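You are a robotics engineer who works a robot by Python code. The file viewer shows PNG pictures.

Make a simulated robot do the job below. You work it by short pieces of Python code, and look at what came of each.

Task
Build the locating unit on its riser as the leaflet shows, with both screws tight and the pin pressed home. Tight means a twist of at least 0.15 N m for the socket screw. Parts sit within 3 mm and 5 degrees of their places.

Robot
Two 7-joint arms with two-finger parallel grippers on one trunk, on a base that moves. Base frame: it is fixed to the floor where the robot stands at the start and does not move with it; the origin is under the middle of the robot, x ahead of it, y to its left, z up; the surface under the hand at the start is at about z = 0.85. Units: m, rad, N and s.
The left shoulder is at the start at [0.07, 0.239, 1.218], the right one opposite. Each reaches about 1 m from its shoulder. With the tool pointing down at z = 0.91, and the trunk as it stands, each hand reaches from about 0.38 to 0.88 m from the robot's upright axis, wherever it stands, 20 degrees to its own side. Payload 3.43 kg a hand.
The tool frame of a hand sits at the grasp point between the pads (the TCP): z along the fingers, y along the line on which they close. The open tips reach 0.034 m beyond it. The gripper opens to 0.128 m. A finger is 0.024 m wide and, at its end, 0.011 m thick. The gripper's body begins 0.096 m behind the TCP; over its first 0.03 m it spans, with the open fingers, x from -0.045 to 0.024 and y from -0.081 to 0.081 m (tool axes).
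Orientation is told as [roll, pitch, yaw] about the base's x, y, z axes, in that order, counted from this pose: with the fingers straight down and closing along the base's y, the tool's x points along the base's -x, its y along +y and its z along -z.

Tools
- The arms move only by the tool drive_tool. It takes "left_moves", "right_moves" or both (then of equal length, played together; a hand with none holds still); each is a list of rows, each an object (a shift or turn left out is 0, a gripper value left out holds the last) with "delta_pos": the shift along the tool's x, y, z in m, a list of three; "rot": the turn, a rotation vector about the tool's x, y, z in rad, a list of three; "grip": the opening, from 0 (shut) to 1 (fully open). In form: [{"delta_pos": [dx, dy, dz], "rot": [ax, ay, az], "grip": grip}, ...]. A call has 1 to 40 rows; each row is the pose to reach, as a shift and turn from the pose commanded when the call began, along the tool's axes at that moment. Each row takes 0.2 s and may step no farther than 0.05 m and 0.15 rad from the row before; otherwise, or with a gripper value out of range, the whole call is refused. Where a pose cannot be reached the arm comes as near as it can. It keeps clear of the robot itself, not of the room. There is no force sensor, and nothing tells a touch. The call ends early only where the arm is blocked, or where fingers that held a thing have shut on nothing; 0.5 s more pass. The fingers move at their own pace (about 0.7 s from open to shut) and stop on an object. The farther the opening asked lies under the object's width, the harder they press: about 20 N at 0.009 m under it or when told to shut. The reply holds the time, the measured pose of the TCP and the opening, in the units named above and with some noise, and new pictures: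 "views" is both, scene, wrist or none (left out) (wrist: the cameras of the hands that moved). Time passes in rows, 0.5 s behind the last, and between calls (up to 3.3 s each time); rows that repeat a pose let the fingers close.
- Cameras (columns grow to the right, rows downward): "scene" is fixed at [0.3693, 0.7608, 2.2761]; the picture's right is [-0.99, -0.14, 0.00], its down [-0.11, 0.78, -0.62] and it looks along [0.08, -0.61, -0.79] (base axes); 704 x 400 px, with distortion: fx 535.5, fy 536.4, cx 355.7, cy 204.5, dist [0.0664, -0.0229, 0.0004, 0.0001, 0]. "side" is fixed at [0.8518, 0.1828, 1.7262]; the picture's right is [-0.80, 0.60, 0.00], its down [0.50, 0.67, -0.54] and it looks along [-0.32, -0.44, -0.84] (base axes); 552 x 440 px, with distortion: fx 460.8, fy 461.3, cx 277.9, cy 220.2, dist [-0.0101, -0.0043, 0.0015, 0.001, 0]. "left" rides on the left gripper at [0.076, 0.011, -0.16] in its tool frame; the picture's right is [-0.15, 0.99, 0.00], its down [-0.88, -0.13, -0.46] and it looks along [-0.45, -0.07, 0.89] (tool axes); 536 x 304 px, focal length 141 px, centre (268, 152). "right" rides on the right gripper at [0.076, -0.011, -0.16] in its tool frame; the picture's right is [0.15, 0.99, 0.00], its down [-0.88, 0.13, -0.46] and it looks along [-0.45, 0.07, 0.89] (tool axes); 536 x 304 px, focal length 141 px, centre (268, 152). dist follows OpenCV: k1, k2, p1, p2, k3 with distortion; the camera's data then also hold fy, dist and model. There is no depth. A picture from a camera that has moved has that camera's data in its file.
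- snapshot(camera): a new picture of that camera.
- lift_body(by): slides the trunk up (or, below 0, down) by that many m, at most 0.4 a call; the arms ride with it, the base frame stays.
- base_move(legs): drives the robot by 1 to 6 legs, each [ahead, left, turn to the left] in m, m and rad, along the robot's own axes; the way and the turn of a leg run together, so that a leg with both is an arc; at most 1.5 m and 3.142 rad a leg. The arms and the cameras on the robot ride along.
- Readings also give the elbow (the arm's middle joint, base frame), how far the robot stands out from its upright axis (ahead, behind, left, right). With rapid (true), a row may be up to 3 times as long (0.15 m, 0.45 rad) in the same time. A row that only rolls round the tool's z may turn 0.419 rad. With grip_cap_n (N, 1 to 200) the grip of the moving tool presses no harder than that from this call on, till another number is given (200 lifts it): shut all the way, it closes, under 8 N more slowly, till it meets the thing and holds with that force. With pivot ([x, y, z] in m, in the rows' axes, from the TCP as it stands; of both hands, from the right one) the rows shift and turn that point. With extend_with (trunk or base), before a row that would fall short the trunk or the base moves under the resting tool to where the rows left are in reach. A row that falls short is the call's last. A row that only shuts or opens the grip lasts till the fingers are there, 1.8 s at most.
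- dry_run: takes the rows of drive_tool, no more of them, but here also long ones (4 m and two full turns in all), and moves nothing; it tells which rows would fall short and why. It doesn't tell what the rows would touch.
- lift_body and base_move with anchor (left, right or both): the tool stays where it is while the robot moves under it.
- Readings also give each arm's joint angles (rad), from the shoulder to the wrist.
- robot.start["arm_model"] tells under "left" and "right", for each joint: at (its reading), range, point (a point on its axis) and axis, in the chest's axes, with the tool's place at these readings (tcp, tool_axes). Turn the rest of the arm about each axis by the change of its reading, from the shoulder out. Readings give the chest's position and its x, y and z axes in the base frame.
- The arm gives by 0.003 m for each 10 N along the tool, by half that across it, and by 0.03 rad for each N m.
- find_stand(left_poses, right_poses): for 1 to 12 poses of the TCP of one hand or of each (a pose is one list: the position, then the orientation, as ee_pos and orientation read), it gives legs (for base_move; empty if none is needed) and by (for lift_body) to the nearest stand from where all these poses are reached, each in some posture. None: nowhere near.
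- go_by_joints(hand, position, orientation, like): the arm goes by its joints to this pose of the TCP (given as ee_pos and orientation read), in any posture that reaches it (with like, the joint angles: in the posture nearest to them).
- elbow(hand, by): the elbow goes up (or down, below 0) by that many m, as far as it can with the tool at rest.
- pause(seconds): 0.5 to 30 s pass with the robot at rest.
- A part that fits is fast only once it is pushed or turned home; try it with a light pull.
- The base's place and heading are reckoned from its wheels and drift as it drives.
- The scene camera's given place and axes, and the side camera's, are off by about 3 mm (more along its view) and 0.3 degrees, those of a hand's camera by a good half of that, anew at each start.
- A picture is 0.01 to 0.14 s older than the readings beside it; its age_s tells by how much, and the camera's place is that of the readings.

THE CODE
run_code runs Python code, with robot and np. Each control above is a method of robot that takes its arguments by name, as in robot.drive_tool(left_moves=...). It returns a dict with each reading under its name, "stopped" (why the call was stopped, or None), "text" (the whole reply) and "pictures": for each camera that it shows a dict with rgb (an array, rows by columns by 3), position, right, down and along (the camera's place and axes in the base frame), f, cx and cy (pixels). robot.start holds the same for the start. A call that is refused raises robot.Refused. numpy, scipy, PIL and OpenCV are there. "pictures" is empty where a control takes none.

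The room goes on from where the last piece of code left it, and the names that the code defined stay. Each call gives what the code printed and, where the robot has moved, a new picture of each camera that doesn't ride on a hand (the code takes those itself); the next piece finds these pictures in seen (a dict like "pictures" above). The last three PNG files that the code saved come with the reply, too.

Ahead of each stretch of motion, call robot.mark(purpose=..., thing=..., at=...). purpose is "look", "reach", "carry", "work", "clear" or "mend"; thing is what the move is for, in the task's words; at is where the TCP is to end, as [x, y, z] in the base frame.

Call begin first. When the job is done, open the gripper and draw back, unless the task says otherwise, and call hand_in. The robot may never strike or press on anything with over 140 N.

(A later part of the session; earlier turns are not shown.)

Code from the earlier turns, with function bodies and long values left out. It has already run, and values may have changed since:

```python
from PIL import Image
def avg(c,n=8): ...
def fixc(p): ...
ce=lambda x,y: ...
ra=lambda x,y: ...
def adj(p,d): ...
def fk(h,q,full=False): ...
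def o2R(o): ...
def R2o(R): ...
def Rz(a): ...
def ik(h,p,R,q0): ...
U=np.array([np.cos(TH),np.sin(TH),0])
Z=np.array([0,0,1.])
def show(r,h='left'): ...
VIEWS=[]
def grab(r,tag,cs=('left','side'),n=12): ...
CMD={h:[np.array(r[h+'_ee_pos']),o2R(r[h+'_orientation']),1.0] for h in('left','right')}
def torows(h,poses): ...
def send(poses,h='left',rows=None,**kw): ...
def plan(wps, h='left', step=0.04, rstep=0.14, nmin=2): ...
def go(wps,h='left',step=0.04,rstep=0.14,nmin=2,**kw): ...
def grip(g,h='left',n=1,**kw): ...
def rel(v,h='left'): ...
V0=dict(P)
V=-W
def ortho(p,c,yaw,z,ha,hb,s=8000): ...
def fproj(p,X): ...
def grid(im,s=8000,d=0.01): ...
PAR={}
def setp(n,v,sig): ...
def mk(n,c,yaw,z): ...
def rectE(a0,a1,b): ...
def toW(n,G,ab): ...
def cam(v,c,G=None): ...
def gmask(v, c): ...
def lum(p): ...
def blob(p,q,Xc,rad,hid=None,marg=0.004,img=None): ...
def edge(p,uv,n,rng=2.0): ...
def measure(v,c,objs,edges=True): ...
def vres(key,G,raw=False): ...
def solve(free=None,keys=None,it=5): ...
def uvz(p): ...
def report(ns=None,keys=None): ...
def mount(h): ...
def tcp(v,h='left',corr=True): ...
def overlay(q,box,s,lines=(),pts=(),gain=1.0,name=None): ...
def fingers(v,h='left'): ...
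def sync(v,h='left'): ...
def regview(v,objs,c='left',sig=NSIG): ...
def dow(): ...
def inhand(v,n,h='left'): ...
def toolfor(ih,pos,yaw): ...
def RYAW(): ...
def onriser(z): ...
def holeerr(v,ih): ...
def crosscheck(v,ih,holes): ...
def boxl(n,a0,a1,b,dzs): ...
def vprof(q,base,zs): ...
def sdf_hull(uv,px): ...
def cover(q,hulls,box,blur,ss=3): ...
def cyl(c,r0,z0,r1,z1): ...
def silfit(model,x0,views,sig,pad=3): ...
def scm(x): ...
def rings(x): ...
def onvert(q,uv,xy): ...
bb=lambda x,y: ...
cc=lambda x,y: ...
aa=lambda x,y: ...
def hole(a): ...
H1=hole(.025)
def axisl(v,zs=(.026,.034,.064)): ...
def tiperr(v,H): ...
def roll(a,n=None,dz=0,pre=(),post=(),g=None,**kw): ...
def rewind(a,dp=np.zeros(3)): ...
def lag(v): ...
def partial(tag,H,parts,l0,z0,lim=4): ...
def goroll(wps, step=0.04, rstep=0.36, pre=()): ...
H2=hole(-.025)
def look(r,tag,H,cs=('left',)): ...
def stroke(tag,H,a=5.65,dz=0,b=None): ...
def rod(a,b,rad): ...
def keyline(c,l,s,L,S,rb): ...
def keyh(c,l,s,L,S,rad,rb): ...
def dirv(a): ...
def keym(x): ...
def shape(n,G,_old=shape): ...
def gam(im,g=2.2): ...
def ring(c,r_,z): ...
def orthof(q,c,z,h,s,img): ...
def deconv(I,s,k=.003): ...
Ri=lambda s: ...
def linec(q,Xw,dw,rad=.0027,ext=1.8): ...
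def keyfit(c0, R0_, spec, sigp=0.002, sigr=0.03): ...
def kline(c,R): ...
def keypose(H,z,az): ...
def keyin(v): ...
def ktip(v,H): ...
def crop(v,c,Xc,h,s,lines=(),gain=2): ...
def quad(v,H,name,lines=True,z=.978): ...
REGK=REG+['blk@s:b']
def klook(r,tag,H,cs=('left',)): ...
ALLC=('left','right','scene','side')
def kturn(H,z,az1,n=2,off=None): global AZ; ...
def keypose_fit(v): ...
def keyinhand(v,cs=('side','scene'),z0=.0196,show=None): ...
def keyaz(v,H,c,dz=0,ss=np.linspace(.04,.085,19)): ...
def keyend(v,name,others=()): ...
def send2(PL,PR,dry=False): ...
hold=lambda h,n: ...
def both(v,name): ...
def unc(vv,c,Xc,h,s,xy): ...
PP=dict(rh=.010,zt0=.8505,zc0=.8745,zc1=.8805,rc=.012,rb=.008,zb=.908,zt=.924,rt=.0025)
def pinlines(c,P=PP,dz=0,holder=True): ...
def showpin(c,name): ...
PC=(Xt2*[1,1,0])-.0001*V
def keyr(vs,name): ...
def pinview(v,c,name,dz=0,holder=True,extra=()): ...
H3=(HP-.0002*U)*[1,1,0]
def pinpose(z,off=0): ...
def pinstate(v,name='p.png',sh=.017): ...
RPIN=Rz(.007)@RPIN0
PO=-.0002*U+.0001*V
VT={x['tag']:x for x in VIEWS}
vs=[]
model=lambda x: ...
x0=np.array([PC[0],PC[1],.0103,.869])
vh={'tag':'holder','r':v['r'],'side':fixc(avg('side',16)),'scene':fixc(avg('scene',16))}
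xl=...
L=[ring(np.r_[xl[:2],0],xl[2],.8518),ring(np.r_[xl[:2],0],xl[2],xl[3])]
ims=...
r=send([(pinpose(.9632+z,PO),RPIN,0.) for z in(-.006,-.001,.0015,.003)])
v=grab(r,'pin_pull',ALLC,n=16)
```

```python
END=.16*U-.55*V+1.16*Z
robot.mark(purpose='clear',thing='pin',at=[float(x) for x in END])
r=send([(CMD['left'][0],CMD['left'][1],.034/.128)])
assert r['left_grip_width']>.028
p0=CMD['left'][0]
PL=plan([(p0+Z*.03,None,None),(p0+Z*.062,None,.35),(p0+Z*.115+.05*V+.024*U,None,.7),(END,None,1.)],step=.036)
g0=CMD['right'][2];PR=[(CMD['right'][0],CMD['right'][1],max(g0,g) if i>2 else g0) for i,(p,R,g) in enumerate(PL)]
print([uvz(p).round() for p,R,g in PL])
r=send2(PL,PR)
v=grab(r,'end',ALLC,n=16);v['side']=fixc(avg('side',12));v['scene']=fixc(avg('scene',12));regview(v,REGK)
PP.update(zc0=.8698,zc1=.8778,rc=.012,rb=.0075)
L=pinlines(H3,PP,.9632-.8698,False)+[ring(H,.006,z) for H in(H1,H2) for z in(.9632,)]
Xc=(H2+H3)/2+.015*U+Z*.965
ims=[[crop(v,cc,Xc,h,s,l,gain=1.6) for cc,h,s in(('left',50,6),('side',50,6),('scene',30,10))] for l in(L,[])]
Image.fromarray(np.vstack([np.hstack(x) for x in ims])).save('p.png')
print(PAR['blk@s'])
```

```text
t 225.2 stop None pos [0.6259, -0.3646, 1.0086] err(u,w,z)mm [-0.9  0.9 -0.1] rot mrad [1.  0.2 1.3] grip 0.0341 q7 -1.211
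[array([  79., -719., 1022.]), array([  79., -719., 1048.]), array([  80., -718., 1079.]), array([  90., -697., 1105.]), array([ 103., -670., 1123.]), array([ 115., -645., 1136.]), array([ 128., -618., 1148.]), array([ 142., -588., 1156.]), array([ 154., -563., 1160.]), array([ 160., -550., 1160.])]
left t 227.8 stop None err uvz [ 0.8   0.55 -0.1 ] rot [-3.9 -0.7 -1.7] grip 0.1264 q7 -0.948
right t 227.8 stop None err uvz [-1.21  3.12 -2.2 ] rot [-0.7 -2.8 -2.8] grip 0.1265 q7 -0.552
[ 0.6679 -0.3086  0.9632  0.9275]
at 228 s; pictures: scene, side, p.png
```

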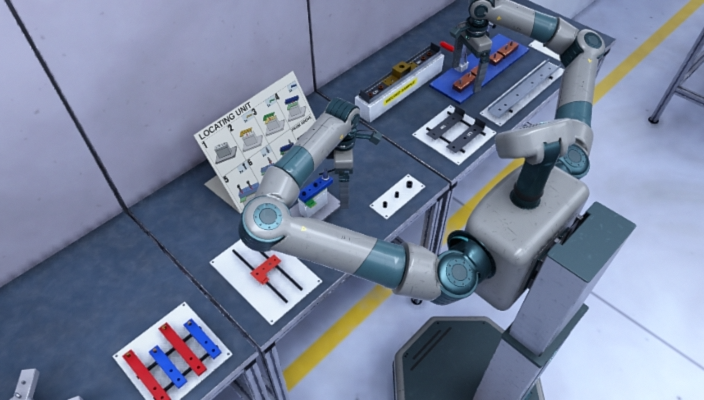

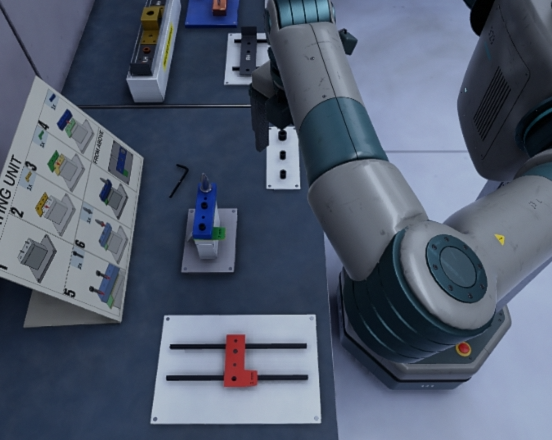

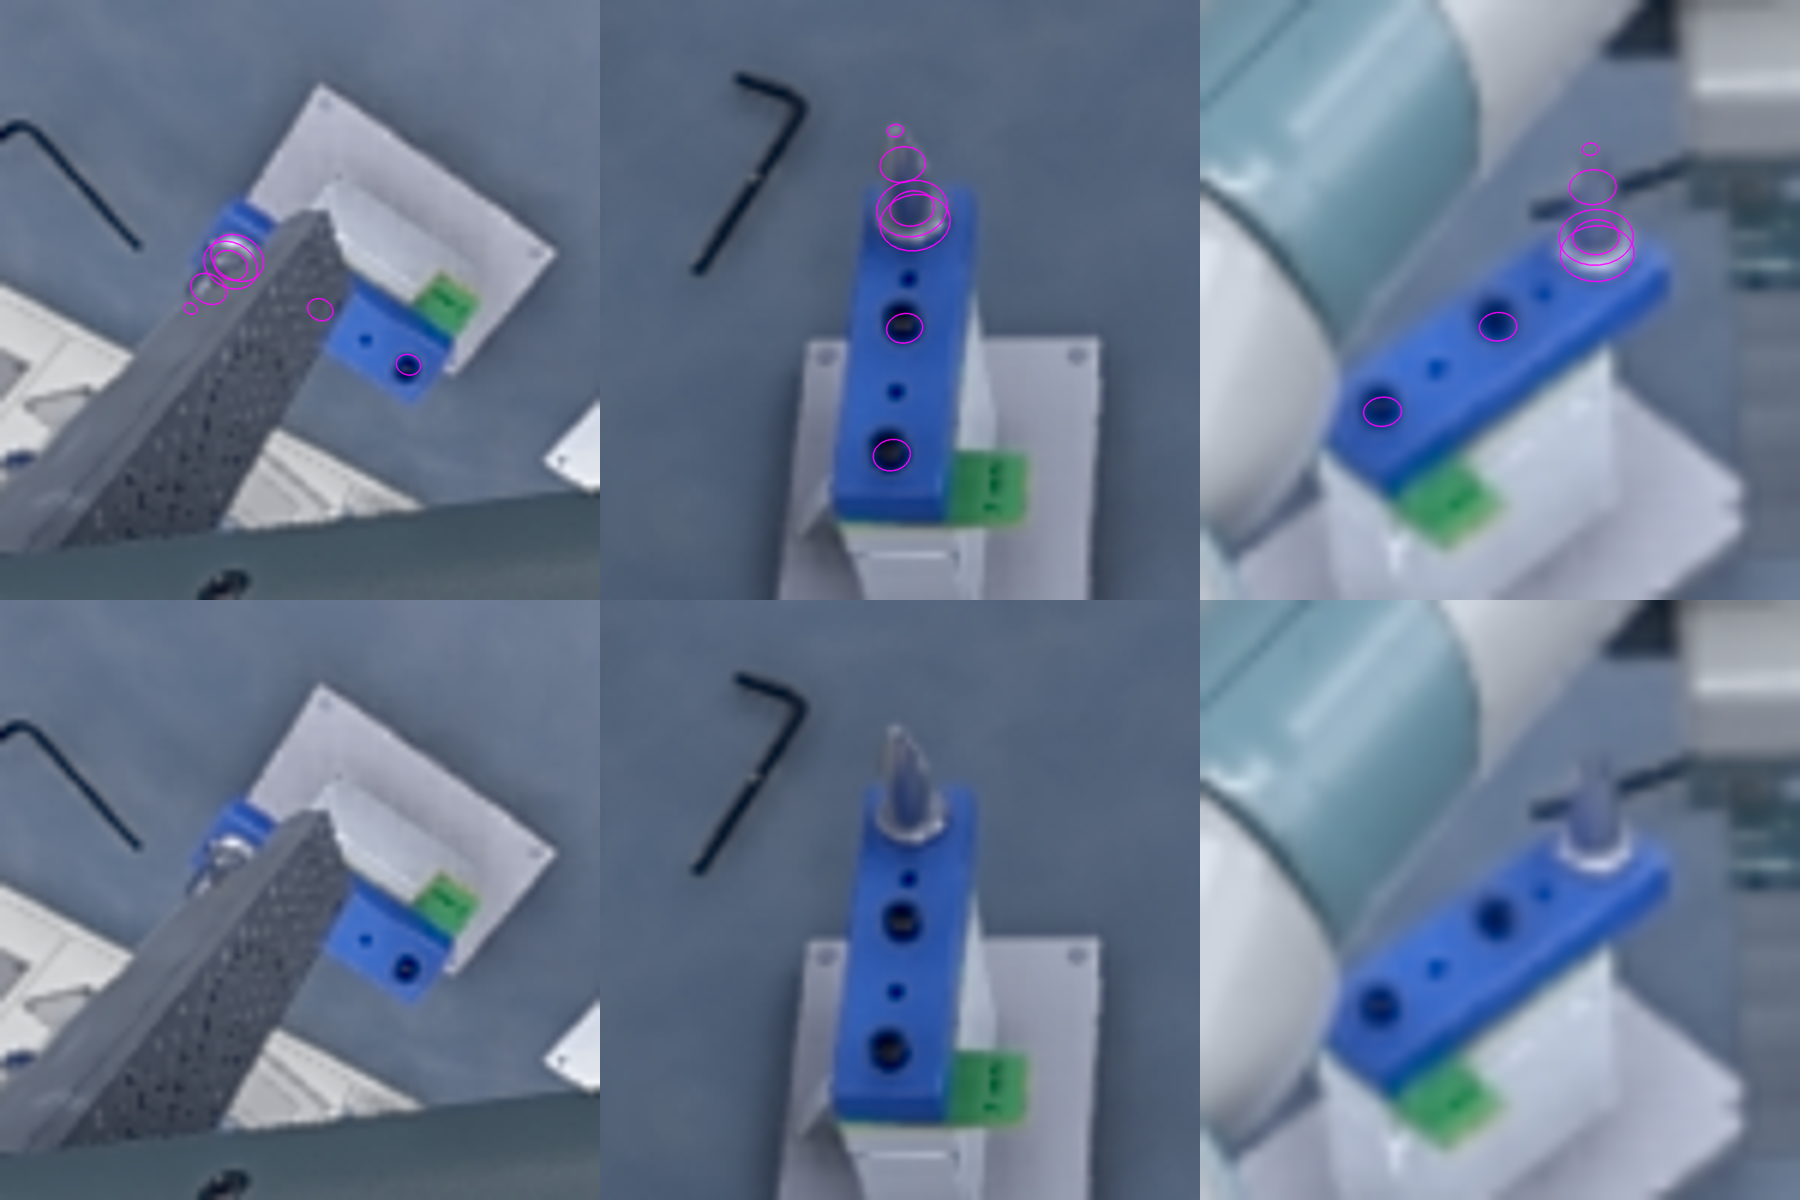

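```python
ims=[[crop(v,cc,H3+Z*.98,h,s,l,gain=1.6) for cc,h,s in(('right',12,25),('side',15,20),('scene',12,25))] for l in(L,[])]
Image.fromarray(np.vstack([np.hstack(x) for x in ims])).save('p.png')
print(type(V0),list(V0.keys()) if isinstance(V0,dict) else '')
out=[]
for cc in('scene','side'):
    a=np.asarray(V0[cc]['f32'],float);b=np.asarray(v[cc]['f32'],float);b2=b*np.median(a.reshape(-1,3)/np.maximum(b.reshape(-1,3),1),0)
    row=np.hstack([a,b,np.abs(a-b2)*3]);out.append(np.pad(row,((0,0),(0,2112-row.shape[1]),(0,0))))
Image.fromarray(np.clip(np.vstack(out),0,255).astype(np.uint8)).save('d.png')
```

```text
<class 'dict'> ['scene', 'side', 'left', 'right', 'r', 'tag']
at 228 s; pictures: p.png
```

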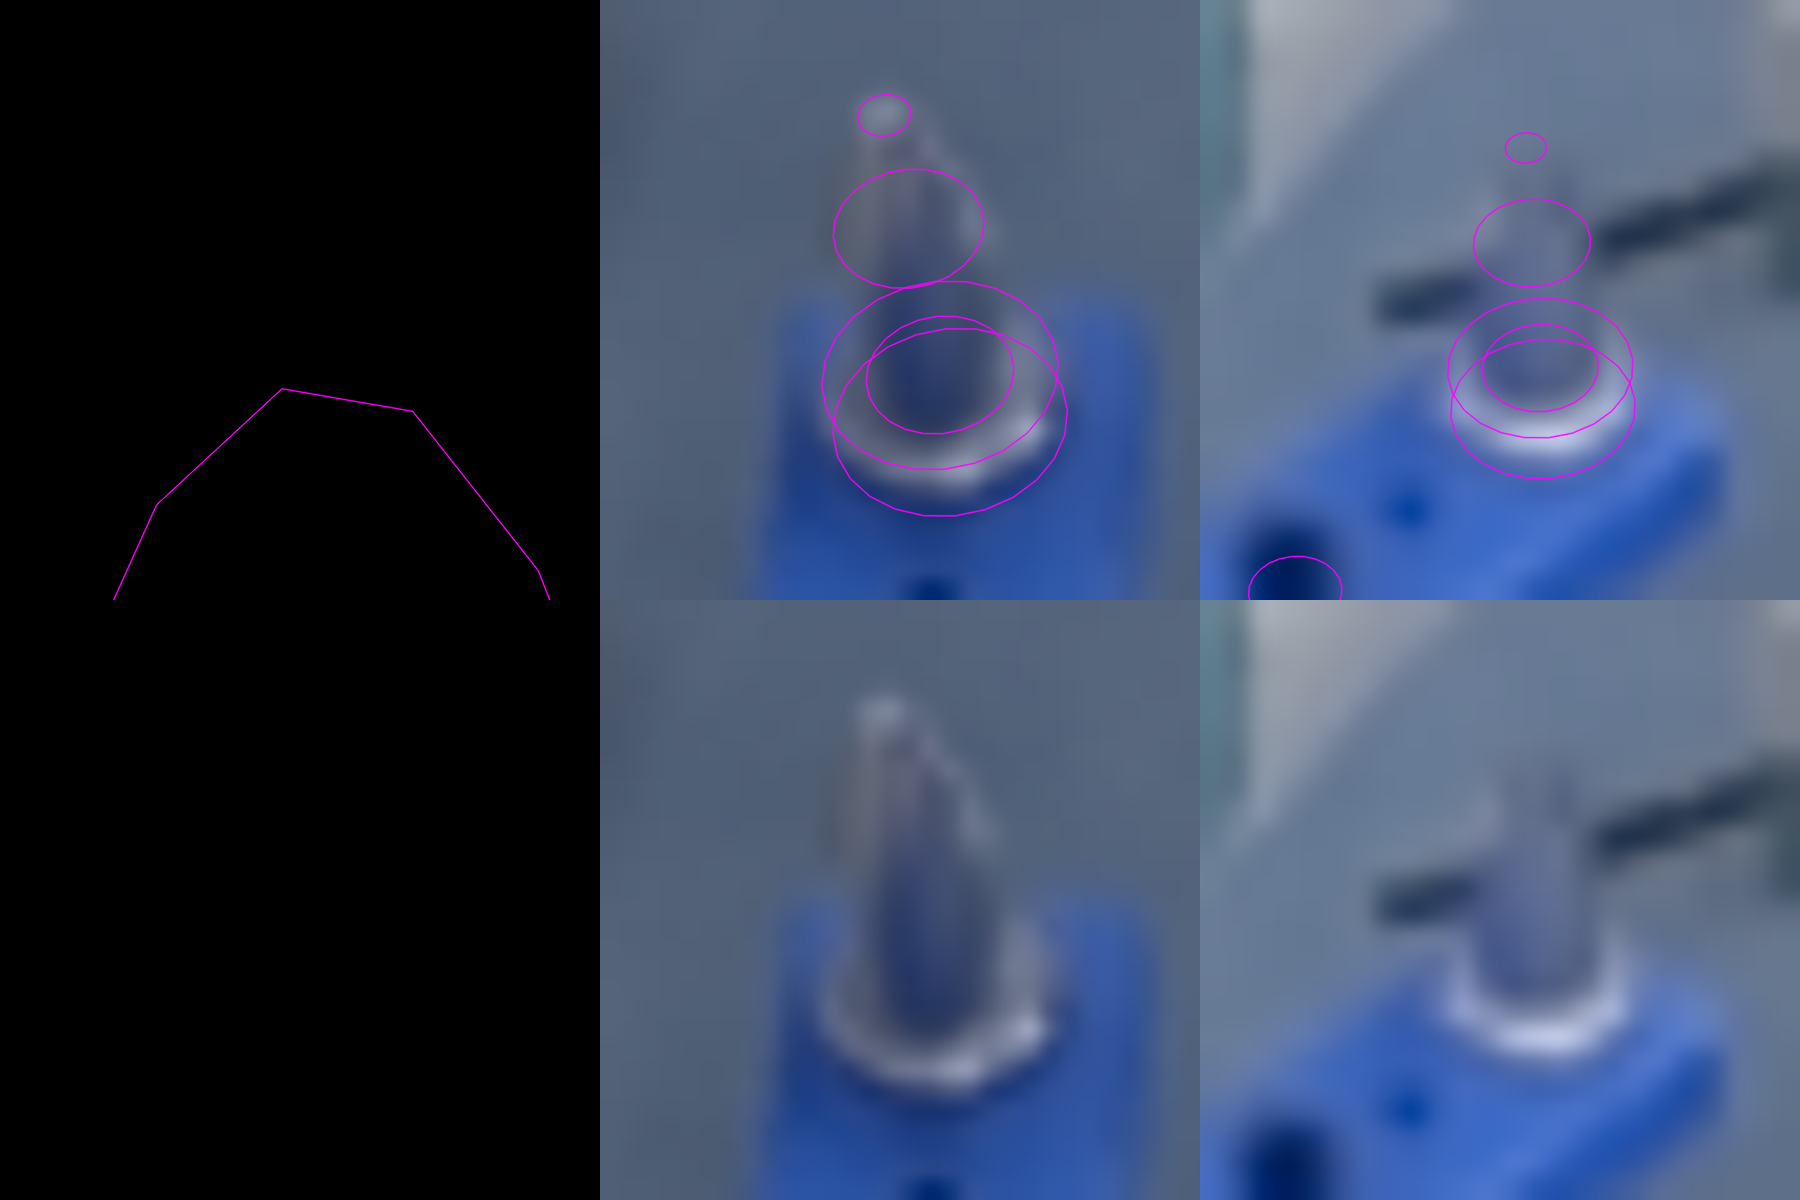

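```python
for cc in('scene','side'):
    a=np.asarray(V0[cc]['f32'],float);b=np.asarray(v[cc]['f32'],float);b2=b*np.median(a.reshape(-1,3)/np.maximum(b.reshape(-1,3),1),0)
    Image.fromarray(np.clip(np.vstack([np.hstack([a,b]),np.hstack([np.abs(a-b2)*3,(a+b2)/2])]),0,255).astype(np.uint8)).save(f'd_{cc}.png')
```

```text
at 228 s; pictures: d_scene.png, d_side.png
```

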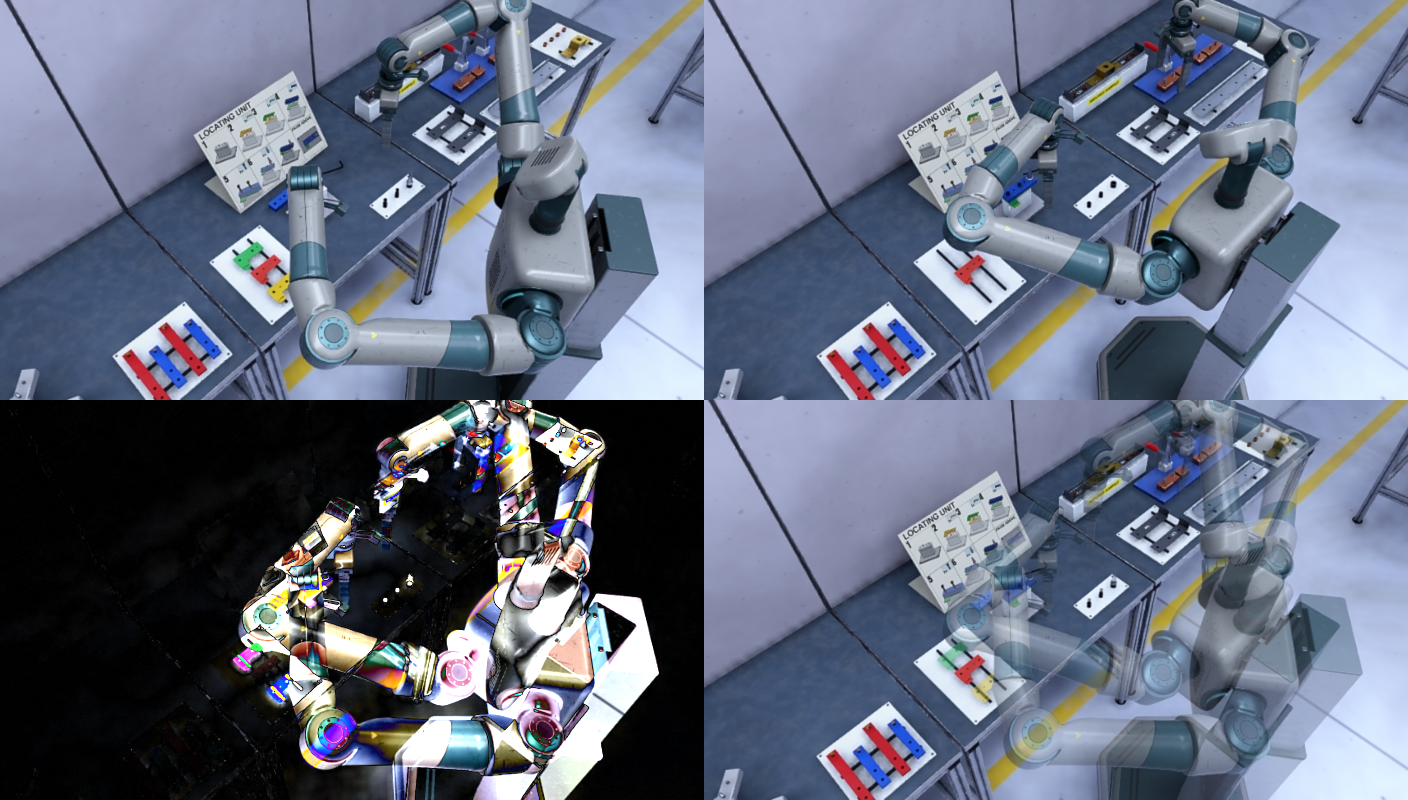

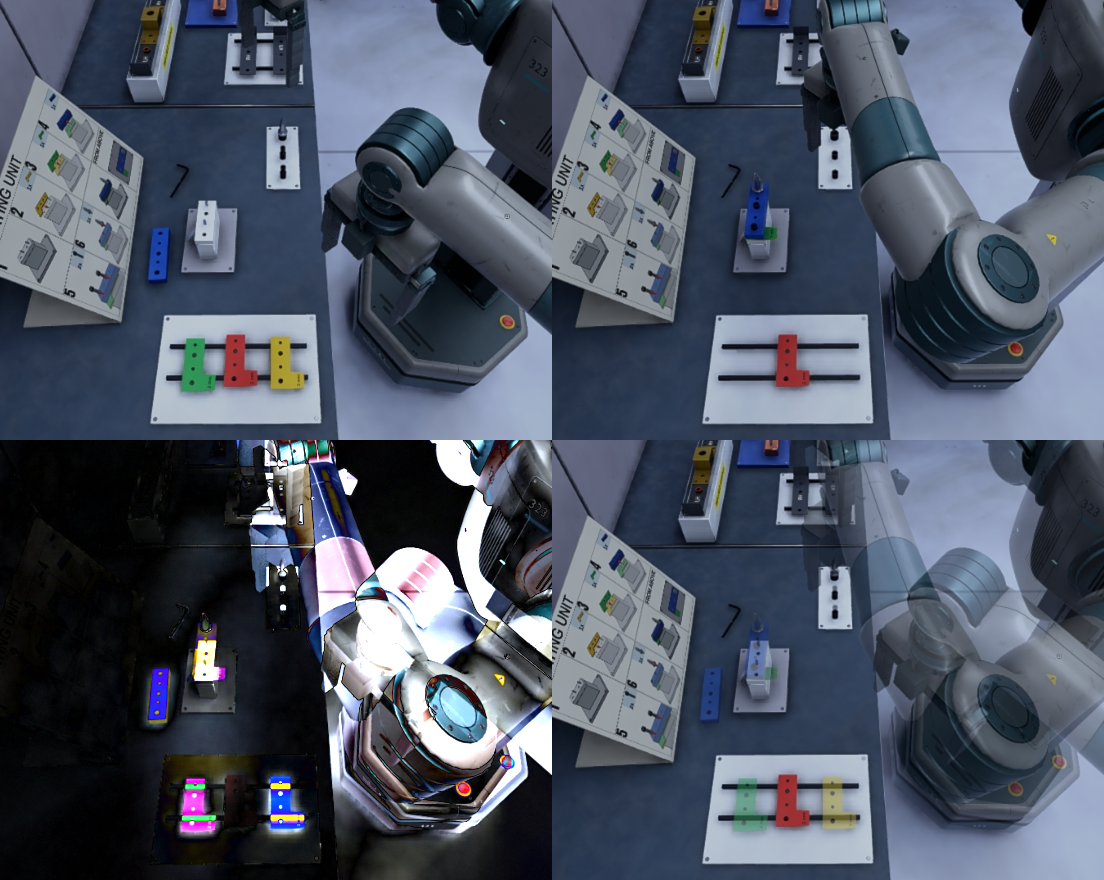

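Request:
hand_in()

```text
Handed in.
```

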